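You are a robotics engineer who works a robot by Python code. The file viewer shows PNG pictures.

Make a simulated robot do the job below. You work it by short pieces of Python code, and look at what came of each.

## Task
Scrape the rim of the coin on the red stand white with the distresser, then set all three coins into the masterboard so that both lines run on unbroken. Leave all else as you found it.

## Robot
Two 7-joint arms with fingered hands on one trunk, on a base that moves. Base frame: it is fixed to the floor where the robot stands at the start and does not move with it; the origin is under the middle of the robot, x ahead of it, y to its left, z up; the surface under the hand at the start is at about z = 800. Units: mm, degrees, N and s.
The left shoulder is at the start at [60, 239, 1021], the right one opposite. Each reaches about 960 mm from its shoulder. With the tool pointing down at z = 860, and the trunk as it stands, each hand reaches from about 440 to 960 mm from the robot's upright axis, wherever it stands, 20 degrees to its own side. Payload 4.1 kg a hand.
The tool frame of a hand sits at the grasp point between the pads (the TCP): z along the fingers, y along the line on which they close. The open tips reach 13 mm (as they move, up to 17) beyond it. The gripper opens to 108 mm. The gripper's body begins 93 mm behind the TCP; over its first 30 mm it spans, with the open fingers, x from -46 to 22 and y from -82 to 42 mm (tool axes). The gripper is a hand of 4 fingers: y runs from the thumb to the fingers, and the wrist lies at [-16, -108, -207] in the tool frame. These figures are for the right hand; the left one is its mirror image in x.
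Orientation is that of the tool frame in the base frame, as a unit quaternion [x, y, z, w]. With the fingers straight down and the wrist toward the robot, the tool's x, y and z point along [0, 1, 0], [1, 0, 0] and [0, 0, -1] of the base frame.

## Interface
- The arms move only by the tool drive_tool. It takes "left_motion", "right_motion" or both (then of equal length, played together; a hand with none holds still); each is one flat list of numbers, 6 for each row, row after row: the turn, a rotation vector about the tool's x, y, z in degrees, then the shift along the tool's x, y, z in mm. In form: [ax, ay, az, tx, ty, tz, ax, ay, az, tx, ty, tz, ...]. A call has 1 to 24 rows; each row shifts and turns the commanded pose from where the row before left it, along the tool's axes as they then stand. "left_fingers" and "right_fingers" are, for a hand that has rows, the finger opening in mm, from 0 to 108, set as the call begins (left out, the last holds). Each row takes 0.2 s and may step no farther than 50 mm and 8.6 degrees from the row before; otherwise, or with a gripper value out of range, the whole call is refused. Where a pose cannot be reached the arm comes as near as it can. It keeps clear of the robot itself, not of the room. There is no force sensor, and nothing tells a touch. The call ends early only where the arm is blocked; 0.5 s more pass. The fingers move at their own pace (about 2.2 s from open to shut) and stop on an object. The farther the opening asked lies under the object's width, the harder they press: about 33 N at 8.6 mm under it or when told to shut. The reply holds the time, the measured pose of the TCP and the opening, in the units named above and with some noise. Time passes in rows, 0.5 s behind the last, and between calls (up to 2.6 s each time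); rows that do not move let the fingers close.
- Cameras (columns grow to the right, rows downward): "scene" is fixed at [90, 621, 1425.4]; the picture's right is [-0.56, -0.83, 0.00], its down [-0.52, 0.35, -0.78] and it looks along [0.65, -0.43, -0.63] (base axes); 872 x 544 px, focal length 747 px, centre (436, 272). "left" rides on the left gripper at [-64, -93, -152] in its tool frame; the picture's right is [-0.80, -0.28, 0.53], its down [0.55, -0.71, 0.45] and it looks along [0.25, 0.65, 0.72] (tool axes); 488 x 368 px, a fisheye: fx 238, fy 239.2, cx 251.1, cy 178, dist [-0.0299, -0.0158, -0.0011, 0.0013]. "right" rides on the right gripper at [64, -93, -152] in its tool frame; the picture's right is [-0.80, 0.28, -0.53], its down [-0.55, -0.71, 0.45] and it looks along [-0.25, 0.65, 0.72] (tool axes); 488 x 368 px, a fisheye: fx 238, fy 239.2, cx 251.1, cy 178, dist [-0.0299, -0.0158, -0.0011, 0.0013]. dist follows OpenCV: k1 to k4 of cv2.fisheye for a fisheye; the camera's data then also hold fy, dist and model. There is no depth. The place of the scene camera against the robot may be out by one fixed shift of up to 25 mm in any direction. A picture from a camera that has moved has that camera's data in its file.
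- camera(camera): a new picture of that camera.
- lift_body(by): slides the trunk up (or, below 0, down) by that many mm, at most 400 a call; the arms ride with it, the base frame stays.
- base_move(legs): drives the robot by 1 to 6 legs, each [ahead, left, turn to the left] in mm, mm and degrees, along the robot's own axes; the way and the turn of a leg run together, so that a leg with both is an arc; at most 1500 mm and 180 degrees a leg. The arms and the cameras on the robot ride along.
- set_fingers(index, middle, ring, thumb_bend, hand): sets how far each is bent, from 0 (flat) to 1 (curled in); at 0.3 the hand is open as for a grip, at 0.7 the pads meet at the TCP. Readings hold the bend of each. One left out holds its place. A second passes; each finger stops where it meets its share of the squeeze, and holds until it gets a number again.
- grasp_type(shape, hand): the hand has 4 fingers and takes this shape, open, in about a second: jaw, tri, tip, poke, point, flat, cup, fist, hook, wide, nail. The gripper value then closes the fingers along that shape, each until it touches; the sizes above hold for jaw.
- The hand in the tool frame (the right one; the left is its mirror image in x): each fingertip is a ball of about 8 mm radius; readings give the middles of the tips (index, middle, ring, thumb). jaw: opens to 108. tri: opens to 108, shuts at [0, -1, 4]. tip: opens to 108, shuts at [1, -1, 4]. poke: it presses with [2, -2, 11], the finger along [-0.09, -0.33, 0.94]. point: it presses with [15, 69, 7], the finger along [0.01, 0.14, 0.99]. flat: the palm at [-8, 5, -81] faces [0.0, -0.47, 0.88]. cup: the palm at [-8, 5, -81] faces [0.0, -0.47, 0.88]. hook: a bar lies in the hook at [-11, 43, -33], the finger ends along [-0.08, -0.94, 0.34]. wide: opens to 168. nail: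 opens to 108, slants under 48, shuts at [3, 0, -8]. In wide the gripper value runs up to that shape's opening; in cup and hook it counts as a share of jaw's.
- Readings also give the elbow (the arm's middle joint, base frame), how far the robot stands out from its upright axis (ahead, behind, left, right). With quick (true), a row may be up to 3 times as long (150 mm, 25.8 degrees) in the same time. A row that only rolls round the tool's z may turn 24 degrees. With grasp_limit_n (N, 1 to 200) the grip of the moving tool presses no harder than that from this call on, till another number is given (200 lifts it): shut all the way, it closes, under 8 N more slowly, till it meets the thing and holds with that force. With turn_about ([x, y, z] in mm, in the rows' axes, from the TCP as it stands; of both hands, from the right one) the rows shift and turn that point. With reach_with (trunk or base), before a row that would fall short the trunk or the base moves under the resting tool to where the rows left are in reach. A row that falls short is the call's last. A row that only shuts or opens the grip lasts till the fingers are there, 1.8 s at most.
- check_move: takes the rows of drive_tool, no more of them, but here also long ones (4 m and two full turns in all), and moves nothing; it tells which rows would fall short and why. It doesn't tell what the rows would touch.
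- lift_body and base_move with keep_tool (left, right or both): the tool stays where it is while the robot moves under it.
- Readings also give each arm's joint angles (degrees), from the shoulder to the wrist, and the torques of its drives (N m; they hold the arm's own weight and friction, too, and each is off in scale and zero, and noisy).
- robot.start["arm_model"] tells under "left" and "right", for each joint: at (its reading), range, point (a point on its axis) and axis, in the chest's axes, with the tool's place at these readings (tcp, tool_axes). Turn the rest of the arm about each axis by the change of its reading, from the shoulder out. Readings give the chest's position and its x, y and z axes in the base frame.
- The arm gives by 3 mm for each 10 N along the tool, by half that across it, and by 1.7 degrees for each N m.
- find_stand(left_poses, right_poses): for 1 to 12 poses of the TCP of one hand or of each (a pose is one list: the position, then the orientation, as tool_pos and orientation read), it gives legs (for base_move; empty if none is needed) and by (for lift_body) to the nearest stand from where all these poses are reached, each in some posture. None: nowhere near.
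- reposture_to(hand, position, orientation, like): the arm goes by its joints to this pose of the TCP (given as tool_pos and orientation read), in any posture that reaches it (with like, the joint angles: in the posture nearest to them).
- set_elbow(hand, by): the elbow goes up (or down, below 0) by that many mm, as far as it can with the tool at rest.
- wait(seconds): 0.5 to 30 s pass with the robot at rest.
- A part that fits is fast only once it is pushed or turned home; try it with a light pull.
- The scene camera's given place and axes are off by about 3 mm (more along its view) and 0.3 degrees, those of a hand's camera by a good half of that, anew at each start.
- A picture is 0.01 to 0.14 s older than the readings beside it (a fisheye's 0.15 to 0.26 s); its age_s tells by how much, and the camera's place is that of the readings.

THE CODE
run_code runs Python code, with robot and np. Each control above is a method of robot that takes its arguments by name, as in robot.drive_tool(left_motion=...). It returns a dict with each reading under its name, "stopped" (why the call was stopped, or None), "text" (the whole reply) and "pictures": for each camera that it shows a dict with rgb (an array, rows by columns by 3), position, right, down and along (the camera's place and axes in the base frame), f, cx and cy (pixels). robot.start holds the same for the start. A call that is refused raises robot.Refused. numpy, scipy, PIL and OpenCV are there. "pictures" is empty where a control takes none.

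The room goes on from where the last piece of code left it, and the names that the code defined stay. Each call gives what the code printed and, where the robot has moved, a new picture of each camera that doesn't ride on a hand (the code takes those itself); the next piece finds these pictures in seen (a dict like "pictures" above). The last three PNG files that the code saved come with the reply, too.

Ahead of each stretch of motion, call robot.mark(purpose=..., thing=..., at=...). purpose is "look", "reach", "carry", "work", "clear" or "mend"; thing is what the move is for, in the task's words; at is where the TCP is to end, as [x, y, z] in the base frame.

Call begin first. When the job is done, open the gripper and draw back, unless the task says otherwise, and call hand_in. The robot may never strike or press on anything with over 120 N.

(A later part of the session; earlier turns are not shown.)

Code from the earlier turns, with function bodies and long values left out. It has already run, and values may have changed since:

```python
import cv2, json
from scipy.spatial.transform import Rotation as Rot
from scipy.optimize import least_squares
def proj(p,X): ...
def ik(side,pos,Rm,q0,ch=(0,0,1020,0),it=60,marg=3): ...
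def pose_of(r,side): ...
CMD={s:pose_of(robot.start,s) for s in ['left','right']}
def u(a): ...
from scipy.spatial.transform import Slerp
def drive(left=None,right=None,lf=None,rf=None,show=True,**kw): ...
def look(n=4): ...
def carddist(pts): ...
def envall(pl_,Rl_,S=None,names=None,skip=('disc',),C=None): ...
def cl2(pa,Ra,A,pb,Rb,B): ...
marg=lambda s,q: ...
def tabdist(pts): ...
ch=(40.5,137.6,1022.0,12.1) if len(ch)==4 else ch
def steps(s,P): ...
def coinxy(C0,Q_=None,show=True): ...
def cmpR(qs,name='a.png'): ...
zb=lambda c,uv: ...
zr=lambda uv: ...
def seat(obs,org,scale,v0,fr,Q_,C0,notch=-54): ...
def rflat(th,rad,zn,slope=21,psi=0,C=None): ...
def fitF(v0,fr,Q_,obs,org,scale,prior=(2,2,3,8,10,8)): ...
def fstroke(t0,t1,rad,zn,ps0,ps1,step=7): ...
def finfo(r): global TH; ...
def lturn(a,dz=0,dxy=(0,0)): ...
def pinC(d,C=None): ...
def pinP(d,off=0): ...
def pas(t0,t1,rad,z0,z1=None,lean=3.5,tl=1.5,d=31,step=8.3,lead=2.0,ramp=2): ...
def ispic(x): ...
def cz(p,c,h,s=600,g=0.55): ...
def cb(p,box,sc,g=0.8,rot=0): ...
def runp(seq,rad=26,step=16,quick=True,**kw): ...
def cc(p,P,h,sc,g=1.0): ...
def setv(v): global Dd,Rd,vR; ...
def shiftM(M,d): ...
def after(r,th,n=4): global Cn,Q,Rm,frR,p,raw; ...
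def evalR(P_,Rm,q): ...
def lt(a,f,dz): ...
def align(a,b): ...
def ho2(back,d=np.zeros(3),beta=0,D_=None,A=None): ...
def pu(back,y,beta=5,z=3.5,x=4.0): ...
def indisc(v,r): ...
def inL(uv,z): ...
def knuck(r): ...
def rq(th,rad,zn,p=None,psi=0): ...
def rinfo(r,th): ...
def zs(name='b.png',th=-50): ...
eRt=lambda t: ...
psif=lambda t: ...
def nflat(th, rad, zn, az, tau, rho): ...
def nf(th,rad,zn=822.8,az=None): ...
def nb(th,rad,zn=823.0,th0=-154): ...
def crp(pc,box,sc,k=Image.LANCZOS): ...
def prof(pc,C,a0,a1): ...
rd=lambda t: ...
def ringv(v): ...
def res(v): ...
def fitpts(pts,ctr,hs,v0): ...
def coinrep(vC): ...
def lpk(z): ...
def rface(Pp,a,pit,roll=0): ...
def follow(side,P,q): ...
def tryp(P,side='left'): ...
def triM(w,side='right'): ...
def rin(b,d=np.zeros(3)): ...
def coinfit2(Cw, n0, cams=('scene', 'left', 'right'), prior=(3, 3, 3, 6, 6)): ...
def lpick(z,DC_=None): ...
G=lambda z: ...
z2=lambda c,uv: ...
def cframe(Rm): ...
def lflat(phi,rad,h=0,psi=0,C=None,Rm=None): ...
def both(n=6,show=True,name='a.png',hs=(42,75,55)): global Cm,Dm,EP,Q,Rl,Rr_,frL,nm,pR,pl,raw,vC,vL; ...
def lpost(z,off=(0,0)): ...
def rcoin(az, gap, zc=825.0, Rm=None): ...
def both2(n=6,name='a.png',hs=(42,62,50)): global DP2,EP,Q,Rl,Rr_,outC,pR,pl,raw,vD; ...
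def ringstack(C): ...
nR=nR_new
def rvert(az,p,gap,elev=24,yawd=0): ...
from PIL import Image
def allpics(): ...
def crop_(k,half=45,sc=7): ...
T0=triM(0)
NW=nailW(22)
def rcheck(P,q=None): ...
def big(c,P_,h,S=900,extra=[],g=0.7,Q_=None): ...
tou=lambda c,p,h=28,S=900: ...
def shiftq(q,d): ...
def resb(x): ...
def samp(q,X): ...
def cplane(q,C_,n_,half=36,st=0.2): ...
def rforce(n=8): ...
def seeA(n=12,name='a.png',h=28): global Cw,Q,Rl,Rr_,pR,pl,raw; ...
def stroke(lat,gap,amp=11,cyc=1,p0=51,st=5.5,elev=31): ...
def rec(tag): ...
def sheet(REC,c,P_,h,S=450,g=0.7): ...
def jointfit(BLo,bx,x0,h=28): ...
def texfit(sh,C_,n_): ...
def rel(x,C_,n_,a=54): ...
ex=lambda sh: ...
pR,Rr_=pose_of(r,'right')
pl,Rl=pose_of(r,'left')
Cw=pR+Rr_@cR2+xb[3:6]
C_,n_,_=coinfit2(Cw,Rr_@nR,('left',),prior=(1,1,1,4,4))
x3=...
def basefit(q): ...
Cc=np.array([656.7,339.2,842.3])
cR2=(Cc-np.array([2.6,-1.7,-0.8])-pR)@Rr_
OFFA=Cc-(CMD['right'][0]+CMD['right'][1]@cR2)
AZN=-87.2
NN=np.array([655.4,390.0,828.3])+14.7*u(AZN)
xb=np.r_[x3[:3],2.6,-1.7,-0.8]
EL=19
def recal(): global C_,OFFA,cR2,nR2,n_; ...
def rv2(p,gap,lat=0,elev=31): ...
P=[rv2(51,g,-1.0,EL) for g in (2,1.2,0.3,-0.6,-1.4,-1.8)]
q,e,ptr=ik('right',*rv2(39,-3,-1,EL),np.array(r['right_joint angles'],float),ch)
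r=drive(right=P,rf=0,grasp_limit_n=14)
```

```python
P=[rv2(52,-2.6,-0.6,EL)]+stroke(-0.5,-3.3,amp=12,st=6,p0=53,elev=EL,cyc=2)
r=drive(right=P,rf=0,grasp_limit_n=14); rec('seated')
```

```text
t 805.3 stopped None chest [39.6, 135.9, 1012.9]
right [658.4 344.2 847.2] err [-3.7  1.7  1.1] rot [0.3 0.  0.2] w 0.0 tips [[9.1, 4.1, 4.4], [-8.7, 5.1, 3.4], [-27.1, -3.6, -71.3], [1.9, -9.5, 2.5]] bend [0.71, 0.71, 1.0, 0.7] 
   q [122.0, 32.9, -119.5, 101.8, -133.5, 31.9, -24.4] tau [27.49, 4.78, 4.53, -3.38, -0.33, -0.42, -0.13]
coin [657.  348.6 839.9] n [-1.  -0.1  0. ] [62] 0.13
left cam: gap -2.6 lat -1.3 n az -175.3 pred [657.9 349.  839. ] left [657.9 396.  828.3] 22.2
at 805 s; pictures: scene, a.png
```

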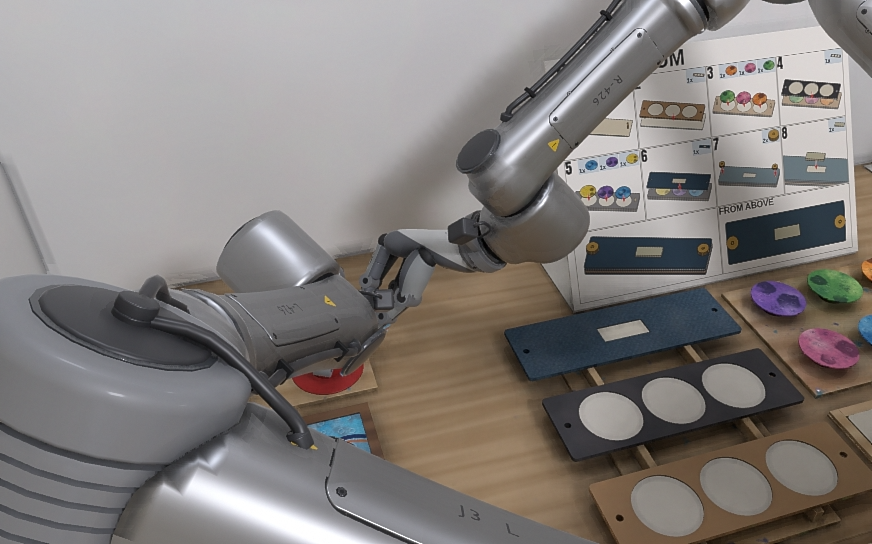

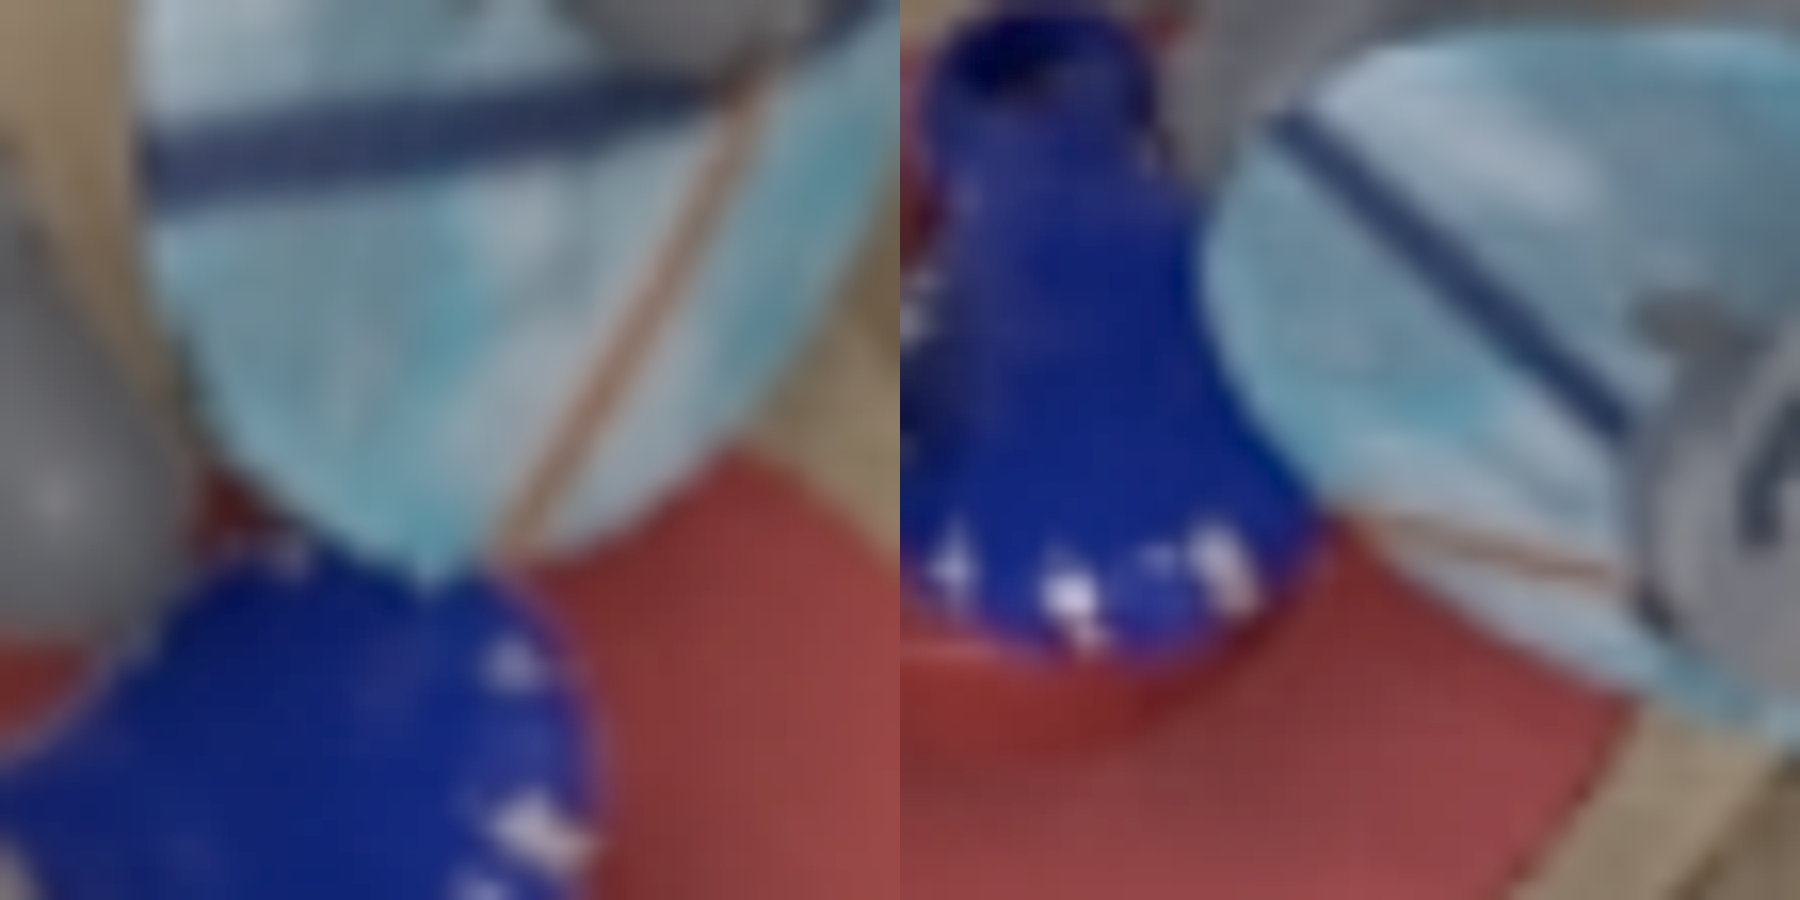

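```python
P=[]
for k in range(4): P+=[rv2(p,-3.3,-0.8,EL) for p in (65,65,53,41,41,53)]
r=drive(right=P,rf=0,grasp_limit_n=14,quick=True); rec('brisk')
```

```text
t 810.7 stopped None chest [40.5, 137.0, 1012.8]
right [658.9 344.6 847.7] err [-2.9  2.1  1.6] rot [0.1 0.2 0.1] w 0.0 tips [[9.1, 4.1, 4.4], [-9.9, 5.4, 4.2], [-27.1, -3.6, -71.3], [1.0, -8.0, 3.8]] bend [0.7, 0.71, 1.0, 0.7] 
   q [122.8, 32.2, -120.5, 101.6, -133.4, 31.4, -23.3] tau [26.81, 5.38, 4.86, -3.87, -0.57, -0.18, 0.13]
coin [656.4 347.7 838.8] n [-1.  -0.1  0. ] [62] 0.09
left cam: gap -2.2 lat -1.9 n az -175.5 pred [658.4 349.4 839.5] left [658.  395.9 828.3] 21.4
at 811 s; pictures: scene, a.png
```

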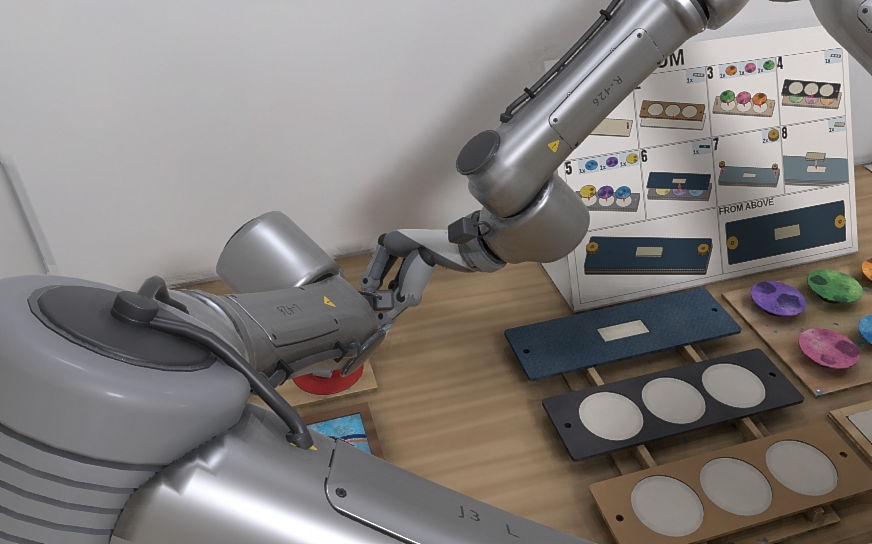

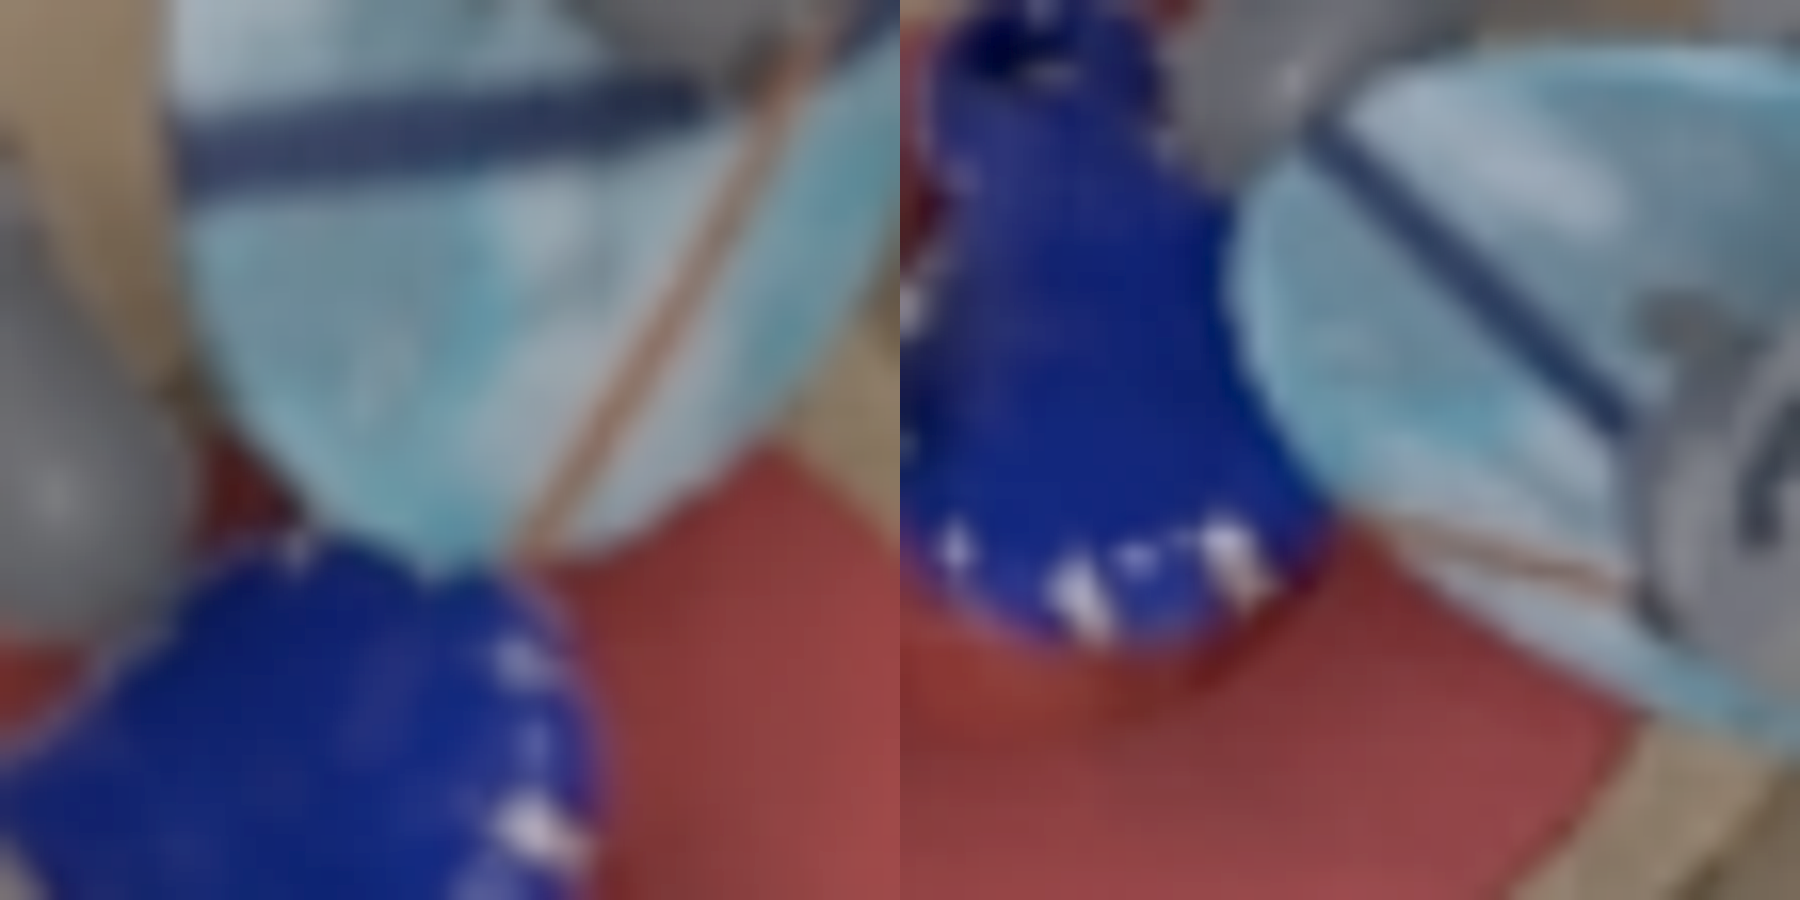

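```python
P=[rv2(53,-4.0,-1.3,EL),rv2(53,-4.8,-1.3,EL)]+stroke(-1.3,-5.4,amp=12,st=6,p0=53,elev=EL,cyc=2)
r=drive(right=P,rf=0,grasp_limit_n=22); rec('hard')
```

```text
t 814.8 stopped None chest [38.5, 136.0, 1012.8]
right [656.6 344.9 847.2] err [-4.6  0.4  1.8] rot [0.3 0.2 0.2] w 0.0 tips [[11.1, 2.0, 4.0], [-9.9, 5.4, 4.2], [-27.1, -3.6, -71.3], [1.0, -8.0, 3.8]] bend [0.71, 0.71, 1.0, 0.69] 
   q [121.7, 32.7, -119.2, 101.6, -133.2, 32.1, -24.7] tau [27.72, 4.04, 5.02, -2.71, -0.32, -0.91, -0.01]
coin [655.7 348.3 839.1] n [-1.  -0.1 -0. ] [54] 0.14
left cam: gap -2.8 lat -3.2 n az -174.1 pred [656.1 349.7 839. ] left [656.7 395.6 827.6] 21.4
at 815 s; pictures: scene, a.png
```

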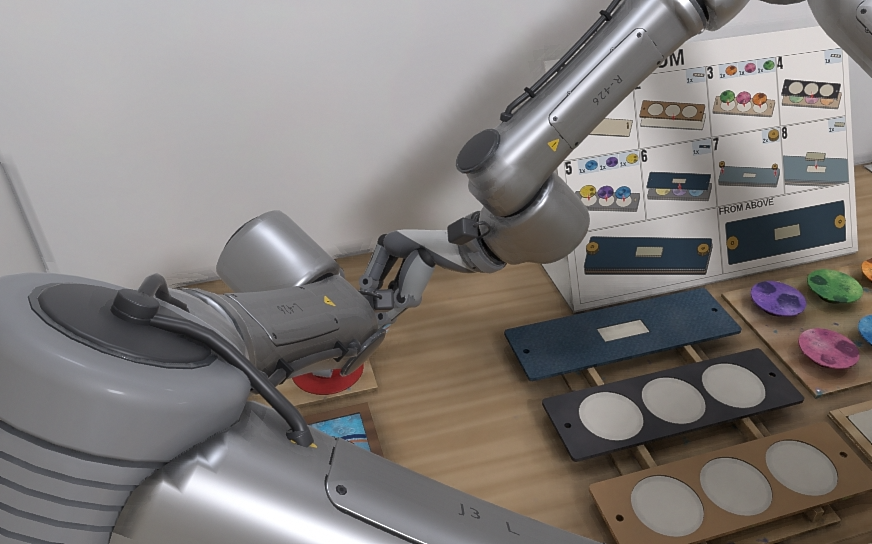

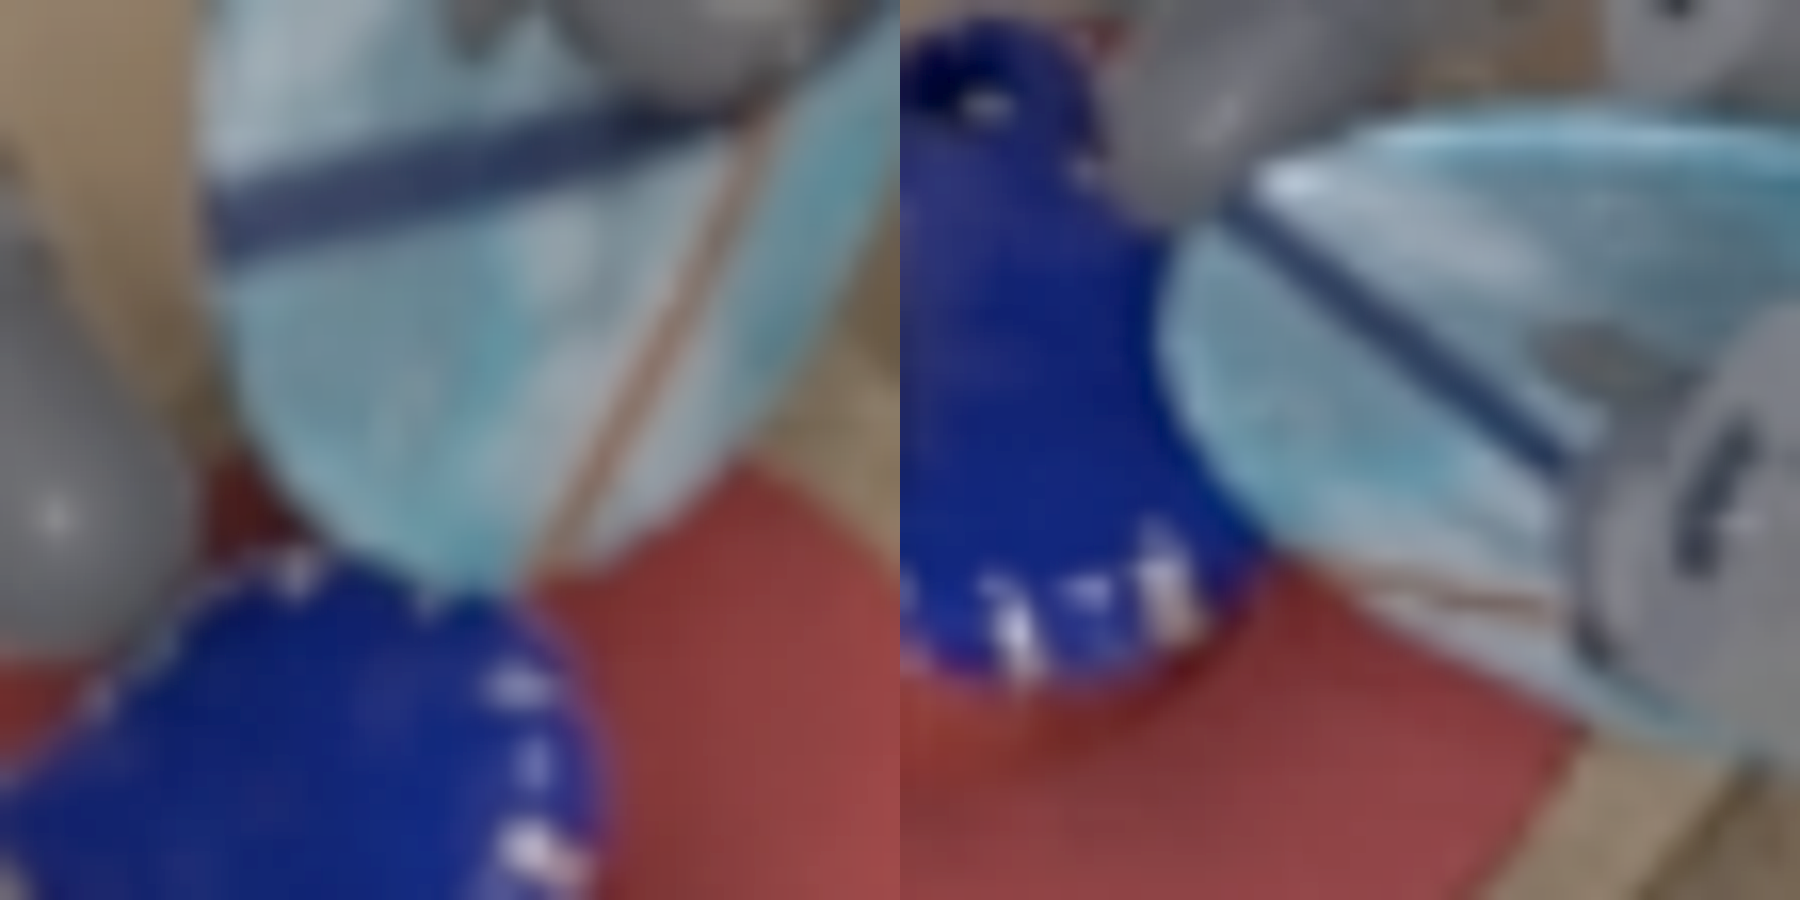

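```python
st=robot.start['pictures']
Image.fromarray(st['scene']['rgb']).resize((1744,1088),Image.LANCZOS).save('a.png')
Image.fromarray(np.hstack([cv2.resize(st[c]['rgb'],None,fx=1.9,fy=1.9,interpolation=cv2.INTER_CUBIC) for c in ('left','right')])).save('b.png')
print(robot.start['text'][:1500])
```

```text
time: 0.0
left_tool_pos: [383.7, 554.1, 945.8]
left_orientation: [0.707, 0.707, 0.0, -0.001]
left_gripper_width: 107.5
left_shape: jaw
left_bend: [0.3, 0.3, 0.3, 0.3]
left_fingertips: [[-9.5, 61.0, 4.4], [10.3, 61.6, 3.5], [28.7, 61.6, 0.4], [7.0, -60.5, 2.1]]
left_joint angles: [-26.4, 74.9, 58.2, 131.9, 86.7, -88.4, 23.6]
left_joint torques: [4.5, 17.19, 10.19, -0.61, -1.05, 0.56, 0.08]
left_elbow: [-5.9, 610.9, 958.5]
right_tool_pos: [551.7, 105.2, 938.7]
right_orientation: [0.707, 0.707, -0.001, 0.0]
right_gripper_width: 107.6
right_shape: jaw
right_bend: [0.3, 0.3, 0.3, 0.3]
right_fingertips: [[9.0, 60.2, 4.6], [-9.7, 61.7, 3.7], [-28.2, 62.3, -0.2], [-6.5, -61.1, 1.4]]
right_joint angles: [99.0, 26.7, -62.9, 95.2, -115.1, 98.4, -95.3]
right_joint torques: [29.59, 5.6, 7.06, -0.46, -0.17, -0.22, -0.05]
right_elbow: [465.6, -244.6, 1125.0]
trunk travel left (down, up): [-525.0, 415.0]
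robot x, y, heading: [-0.2, 3.4, 0.2]
stands out: [634.0, 289.0, 682.0, 318.0]
chest position: [2.8, 2.2, 1018.7]
chest axes: [[1.0, 0.0, -0.0029], [0.0, 1.0, -0.0024], [0.0029, 0.0024, 1.0]]
at 815 s; pictures: a.png, b.png
```

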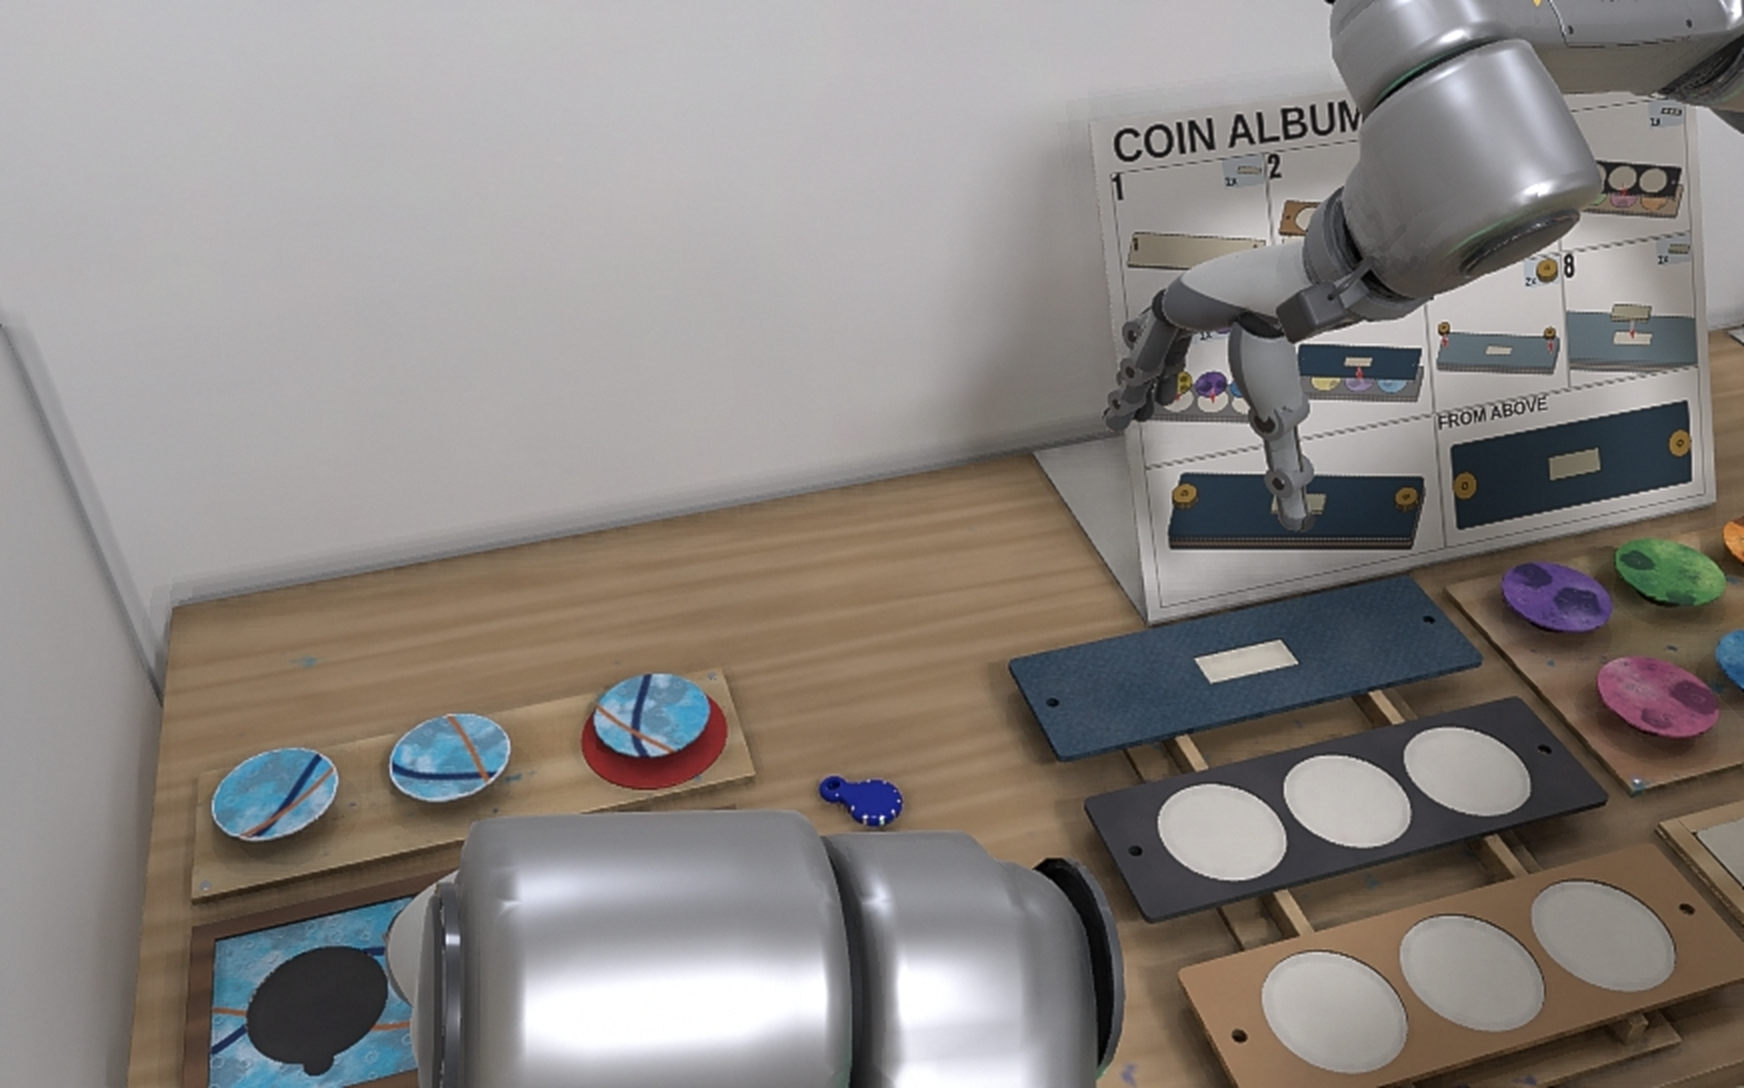

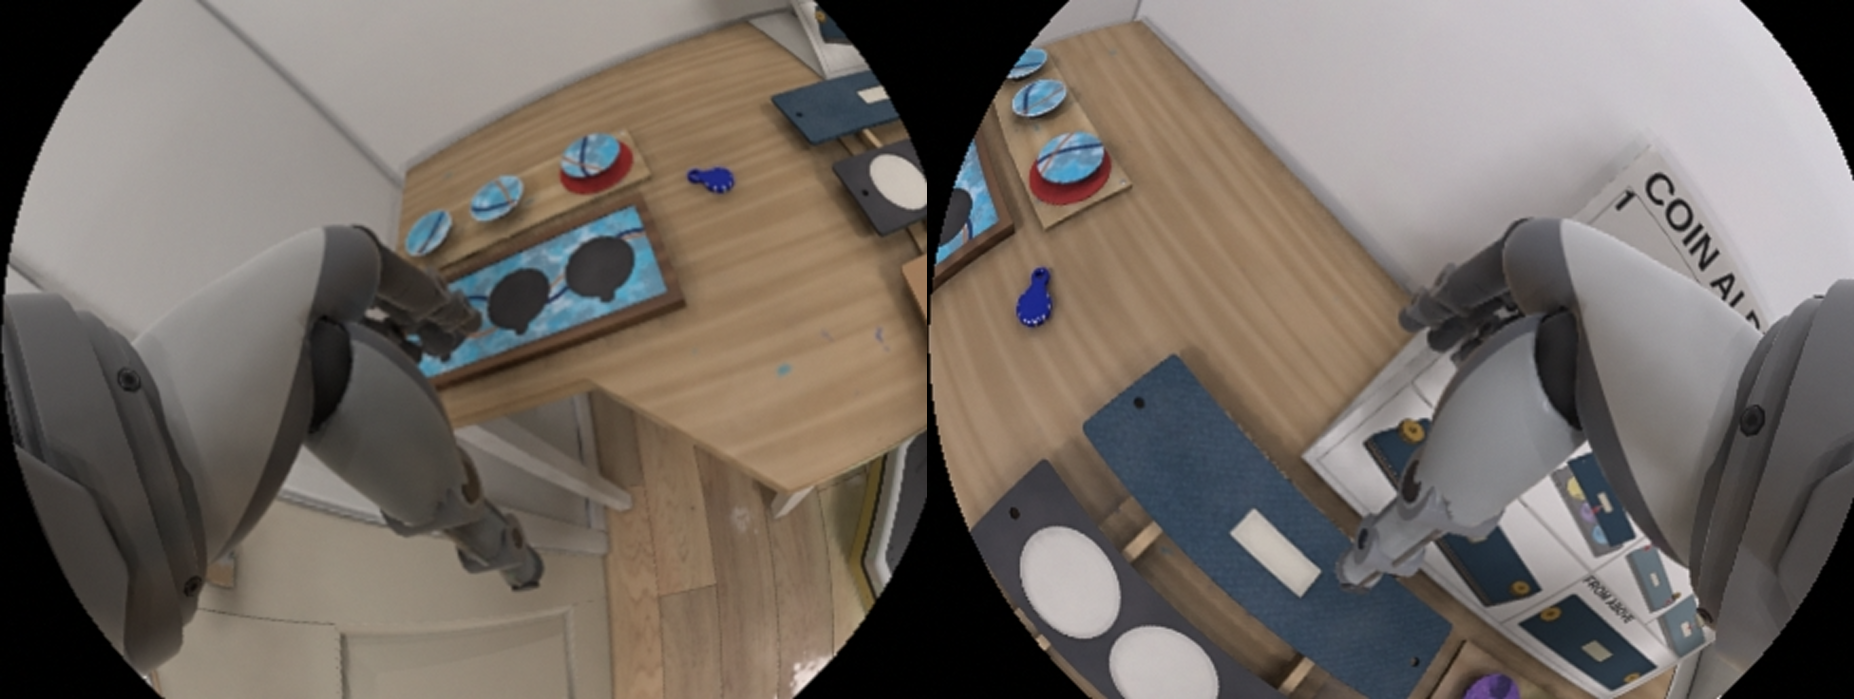

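```python
L1=CMD['left']
PRs=[rv2(53,g,-1.3,EL) for g in (-3.5,-1,2,4,5,5,5,5,5)]
PLs=[(L1[0]+np.array([0.8*min(z,5)/5,-0.5*min(z,5)/5,z]),L1[1]) for z in (0,0,1,3,5,8,11,14,15.5)]
robot.mark(purpose='work',thing='distresser, held free for the rim of the coin',at=PLs[-1][0].round().tolist())
r=drive(left=PLs,right=PRs)
raw,Q=look(16); pR,Rr_=pose_of(r,'right'); pl,Rl=pose_of(r,'left'); Cw=pR+Rr_@cR2+xb[3:6]
C_,n_,_=coinfit2(Cw,Rr_@nR2,('left',),prior=(1.5,1.5,1.5,6,6)); print(Cw)
NP2=NN+[0,0,10]
ims=[big(c,NP2+6*u(93)-(xb[3:6] if c=='right' else 0),28) for c in ('left','right')]; bx2={c:b for c,(_,b) in zip(('left','right'),ims)}
Image.fromarray(np.hstack([a for a,_ in ims])).save('a.png')
```

```text
t 817.8 stopped None chest [41.0, 136.9, 1013.6]
left [657.5 395.6 840.8] err [ 1.1 -0.9  2. ] rot [-0.6 -0.2 -0.1] w 19.9 tips [[-1.9, 18.7, -6.3], [9.8, -2.3, -61.5], [27.5, -5.2, -69.8], [-1.0, -17.6, -8.9]] bend [0.7, 1.0, 1.0, 0.29] 
   q [111.9, 59.7, -120.5, 114.0, 77.3, -20.9, 42.7] tau [21.93, 4.25, 10.66, -3.62, -0.7, 0.49, 0.08]
right [657.5 336.6 849.5] err [-4.2  1.9  0.7] rot [0.1 0.3 0.3] w 0.0 tips [[12.4, 1.4, 4.6], [-8.4, 5.0, 4.6], [-27.1, -3.6, -71.3], [0.7, -9.2, 3.0]] bend [0.71, 0.71, 1.0, 0.7] 
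   q [122.5, 33.5, -120.2, 102.7, -134.1, 31.6, -23.7] tau [28.19, 6.37, 4.44, -4.26, -0.49, 0.45, -0.04]
coin [657.7 340.9 838.2] n [-1.  -0.2  0. ] [72] 0.13
[656.9 341.4 841.3]
at 818 s; pictures: scene, a.png
```

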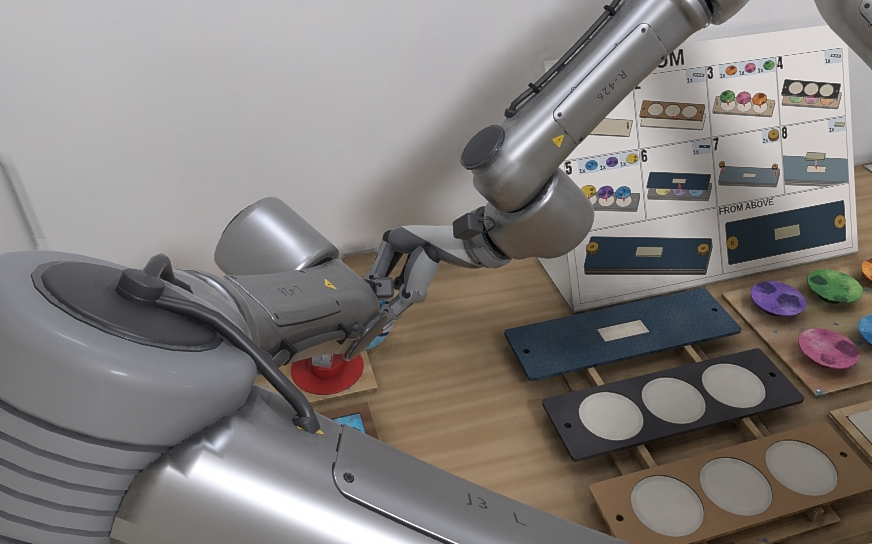

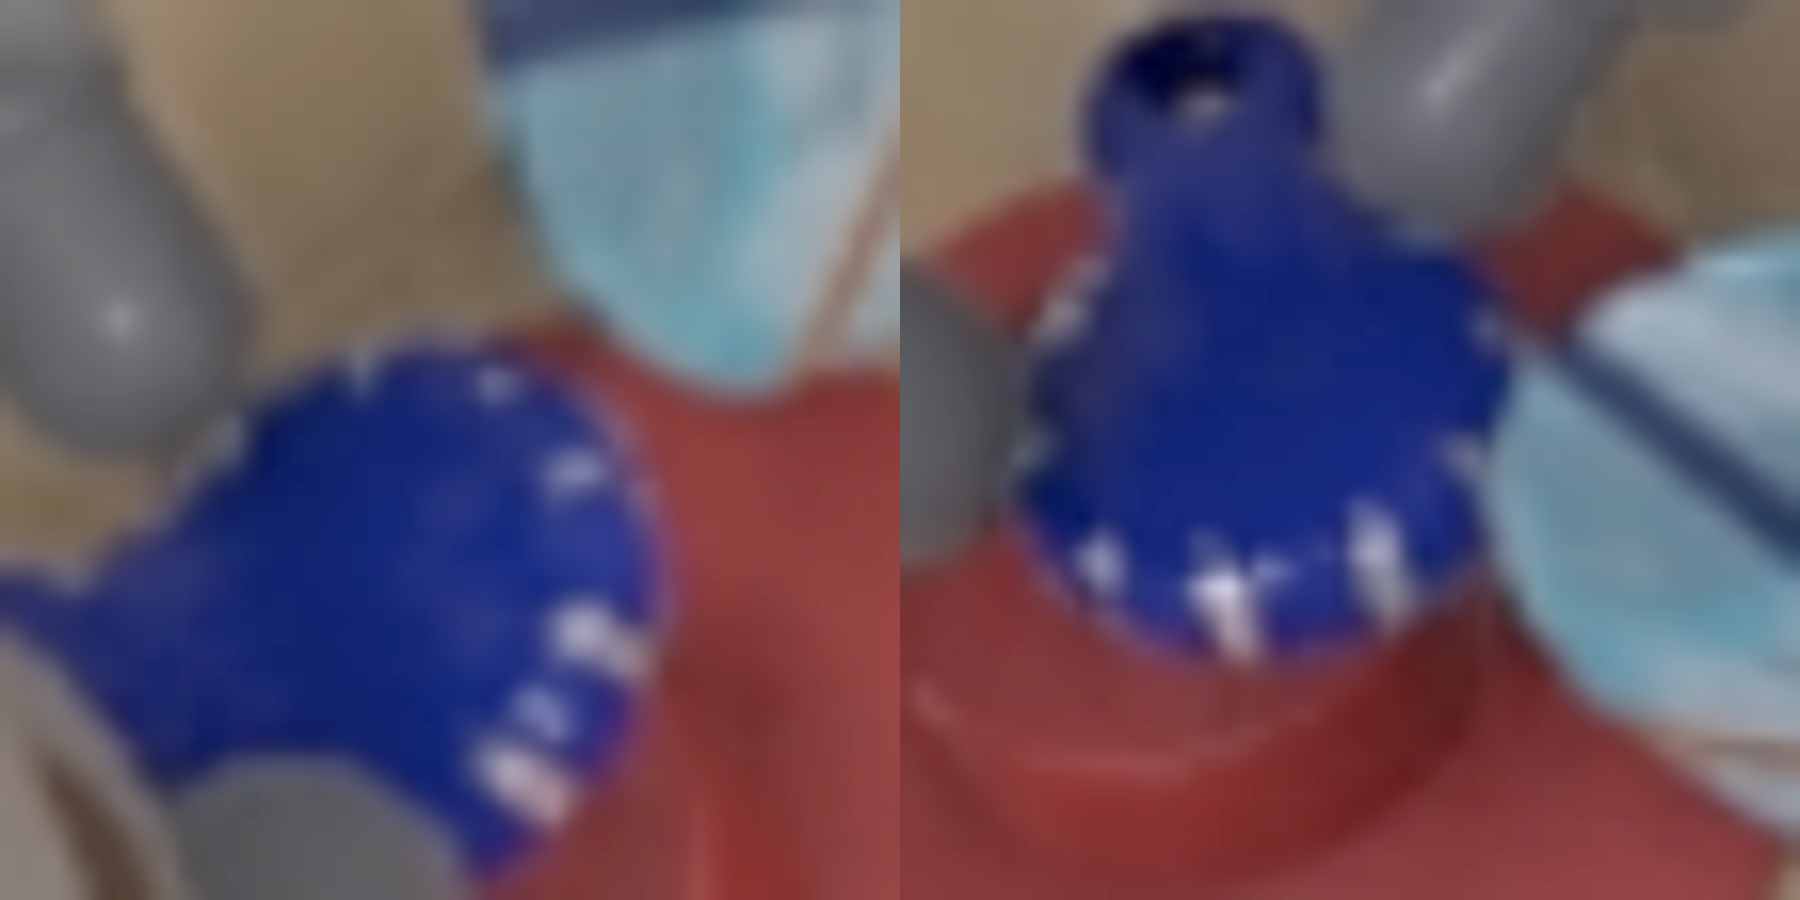

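```python
def discfit(BLo,bx,x0,sh0,h=28):
    tou=lambda c,p:(np.array(p,float))*2*h/900-0.5+np.array(bx[c][:2])
    def pt(x,a,rr=12.9,z=2.4): return x[:3]+Rot.from_rotvec(np.radians([x[4],x[5],0])).apply(rr*u(x[3]+a)+[0,0,z])
    def resb(x):
        o=[]
        for c in BLo:
            q=Q[c] if c=='left' else shiftq(Q[c],x[6:9])
            for a,p in BLo[c].items(): o.append((proj(q,pt(x,a))[0]-tou(c,p))/0.4)
        return np.r_[np.concatenate(o),(x[6:9]-sh0)/0.7,(x[:3]-x0[:3])/1.5,(x[3:6]-x0[3:6])/6]
    s=least_squares(resb,np.r_[x0,sh0]); return s.x,np.abs(s.fun).mean(),pt
x4,e_,ptf=discfit({'left':{126:(228,445),90:(365,372),54:(495,383),18:(575,473),-18:(585,632),-54:(503,768)},'right':{126:(520,245),90:(587,327),54:(562,455),18:(475,552),-18:(322,588),-54:(200,562)}},bx2,np.array([655.0,389.8,836.5,-141,0,0]),np.array([2.6,-1.7,-0.8]))
print(x4.round(1),e_)
sc_,t_,Cm=texfit(x4[6:9],C_,n_); print(sc_,t_,Cm,C_,np.degrees(np.arctan2(n_[1],n_[0])),np.degrees(np.arcsin(n_[2])))
print('notch mouth mid',ptf(x4,54,14.7,0))
```

```text
[ 656.7  389.6  836.  -142.3    0.1    0.3    1.3   -1.1   -1.5] 0.648287880447972
0.9725385901696465 -0.75 [657.  341.3 839.3] [657.7 340.9 838.2] -170.73155990327734 2.1406116060789753
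notch mouth mid [657.2 374.9 836. ]
at 818 s; pictures: none, as the robot has not moved
```

```python
recal(); AZN=-88.3; NN=ptf(x4,54,14.7,0); EL=2
for p_ in (36,40,53,66,70):
    q,e,ptr=ik('right',*rv2(p_,-3,-1,EL),np.array(r['right_joint angles'],float),ch); print(p_,round(e),marg('right',q),carddist(ptr),tabdist(ptr),cl2(pl,Rl,NW,*rv2(p_,-3,-1,EL),T0),envall(*rv2(p_,-3,-1,EL),T0[1],T0[0],skip=(),C=np.array([900,900,0.])))
P=[rv2(53,g,-1.0,EL) for g in (2.5,2,1,0,-0.8,-1.2)]; sl=Slerp([0,1],Rot.from_matrix([CMD['right'][1],P[0][1]])); P[0]=(P[0][0],sl(0.5).as_matrix())
print(steps('right',P))
robot.mark(purpose='work',thing='rim of the coin from the red stand, in a notch of the distresser',at=P[-1][0].round().tolist())
r=drive(right=P,rf=0,grasp_limit_n=16); rec('air in')
```

```text
coin [657.9 340.9 838. ] n [-1.  -0.2  0. ] [72] 0.13
cR2 [-1.6 -2.3 12.2] nR2 [ -7. -99. -13.] OFFA [-1.7  0.3 -0.1]
36 0 7 135 119 (np.float64(20.9), 'index', 'index') (np.float64(24.3), 'plank', 'index')
40 0 12 146 131 (np.float64(20.1), 'index', 'index') (np.float64(25.1), 'plank', 'index')
53 0 29 186 163 (np.float64(17.7), 'index', 'index') (np.float64(27.8), 'plank', 'index')
66 0 18 225 188 (np.float64(12.2), 'cam', 'cam') (np.float64(30.1), 'plank', 'index')
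70 0 15 237 194 (np.float64(0.4), 'cam', 'cam') (np.float64(30.8), 'plank', 'index')
(np.float64(3.8), np.float64(2.1))
t 819.5 stopped None chest [40.9, 137.0, 1013.6]
right [655.  340.  847.4] err [-4.7  2.2 -0.5] rot [-0.1  0.1  0.5] w 0.0 tips [[10.3, 3.1, 3.3], [-10.2, 5.4, 4.7], [-27.1, -3.6, -71.3], [0.7, -9.2, 3.0]] bend [0.7, 0.71, 1.0, 0.7] 
   q [122.2, 31.4, -117.8, 104.2, -133.4, 42.0, -19.1] tau [27.87, 6.82, 4.17, -4.16, -0.6, 0.55, -0.03]
coin [655.6 342.6 839. ] n [-1.  0.  0.] [61] 0.18
left cam: gap 0.6 lat -1.3 n az 179.5 pred [656.5 344.6 835.9] left [656.7 395.2 840.4] 21.0
at 820 s; pictures: scene, a.png
```

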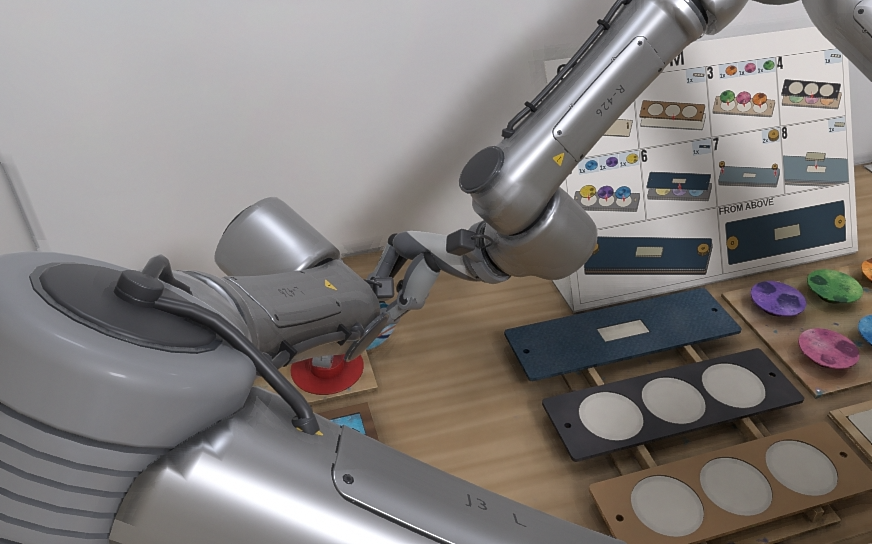

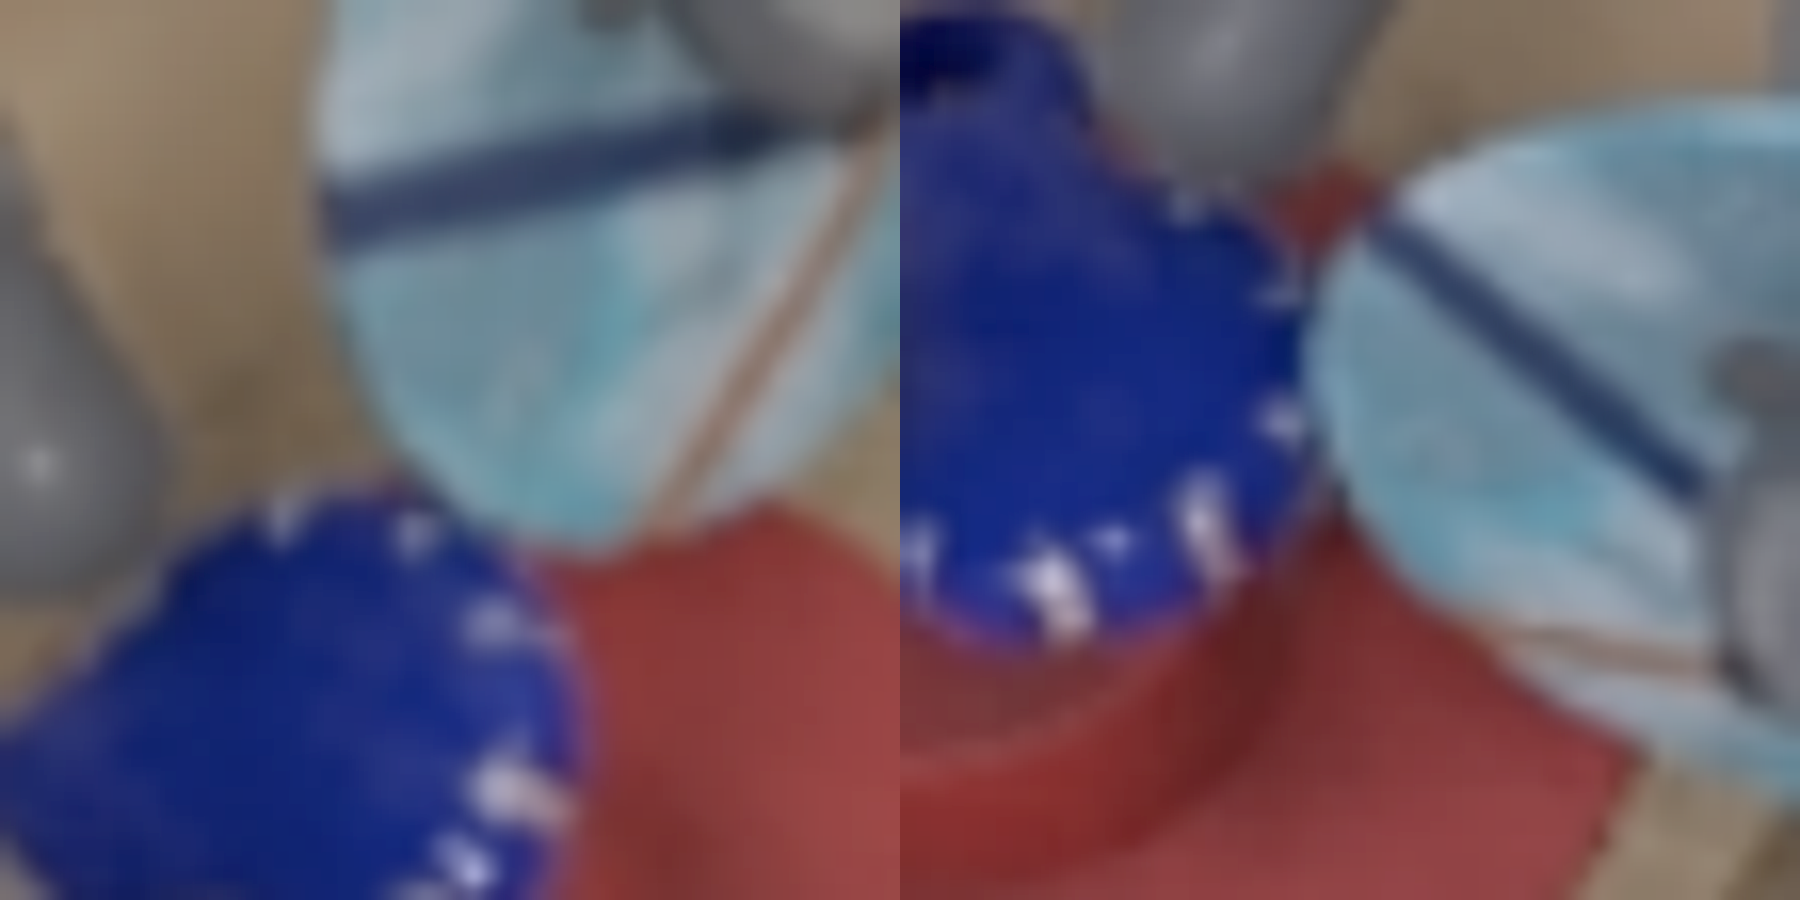

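```python
NNl=(NN-np.array([657.5,395.6,840.8]))@Rl
NN=pl+Rl@NNl; recal()
P=[rv2(53,g,-0.8,EL) for g in (-0.3,-1.0,-1.7,-2.3,-2.6)]
print(steps('right',P),P[0][0]-CMD['right'][0])
r=drive(right=P,rf=0,grasp_limit_n=16); pl,Rl=pose_of(r,'left'); NN=pl+Rl@NNl; rec('air seat')
```

```text
coin [655.5 342.7 839.2] n [-1.  0.  0.] [61] 0.16
cR2 [-1.1 -3.   8.3] nR2 [ -2. -99. -12.] OFFA [-2.2  0.5 -1.3]
(np.float64(2.9), np.float64(2.7)) [ 1.1  0.5 -2.5]
t 821.0 stopped None chest [40.9, 137.0, 1013.6]
right [657.2 341.8 846.7] err [-3.5  1.2  1.4] rot [0.  0.1 0. ] w 0.0 tips [[10.3, 3.1, 3.3], [-10.2, 5.4, 4.7], [-27.1, -3.6, -71.3], [0.7, -9.2, 3.0]] bend [0.7, 0.71, 1.0, 0.7] 
   q [121.4, 31.6, -117.5, 104.5, -136.3, 41.5, -19.3] tau [29.41, 5.33, 4.51, -4.09, -0.66, 0.39, 0.06]
coin [657.4 344.9 836. ] n [-1.  -0.1  0. ] [39] 0.13
left cam: gap -1.8 lat -1.0 n az -176.1 pred [657.7 344.4 838.5] left [656.8 395.5 840.3] 21.0
at 821 s; pictures: scene, a.png
```

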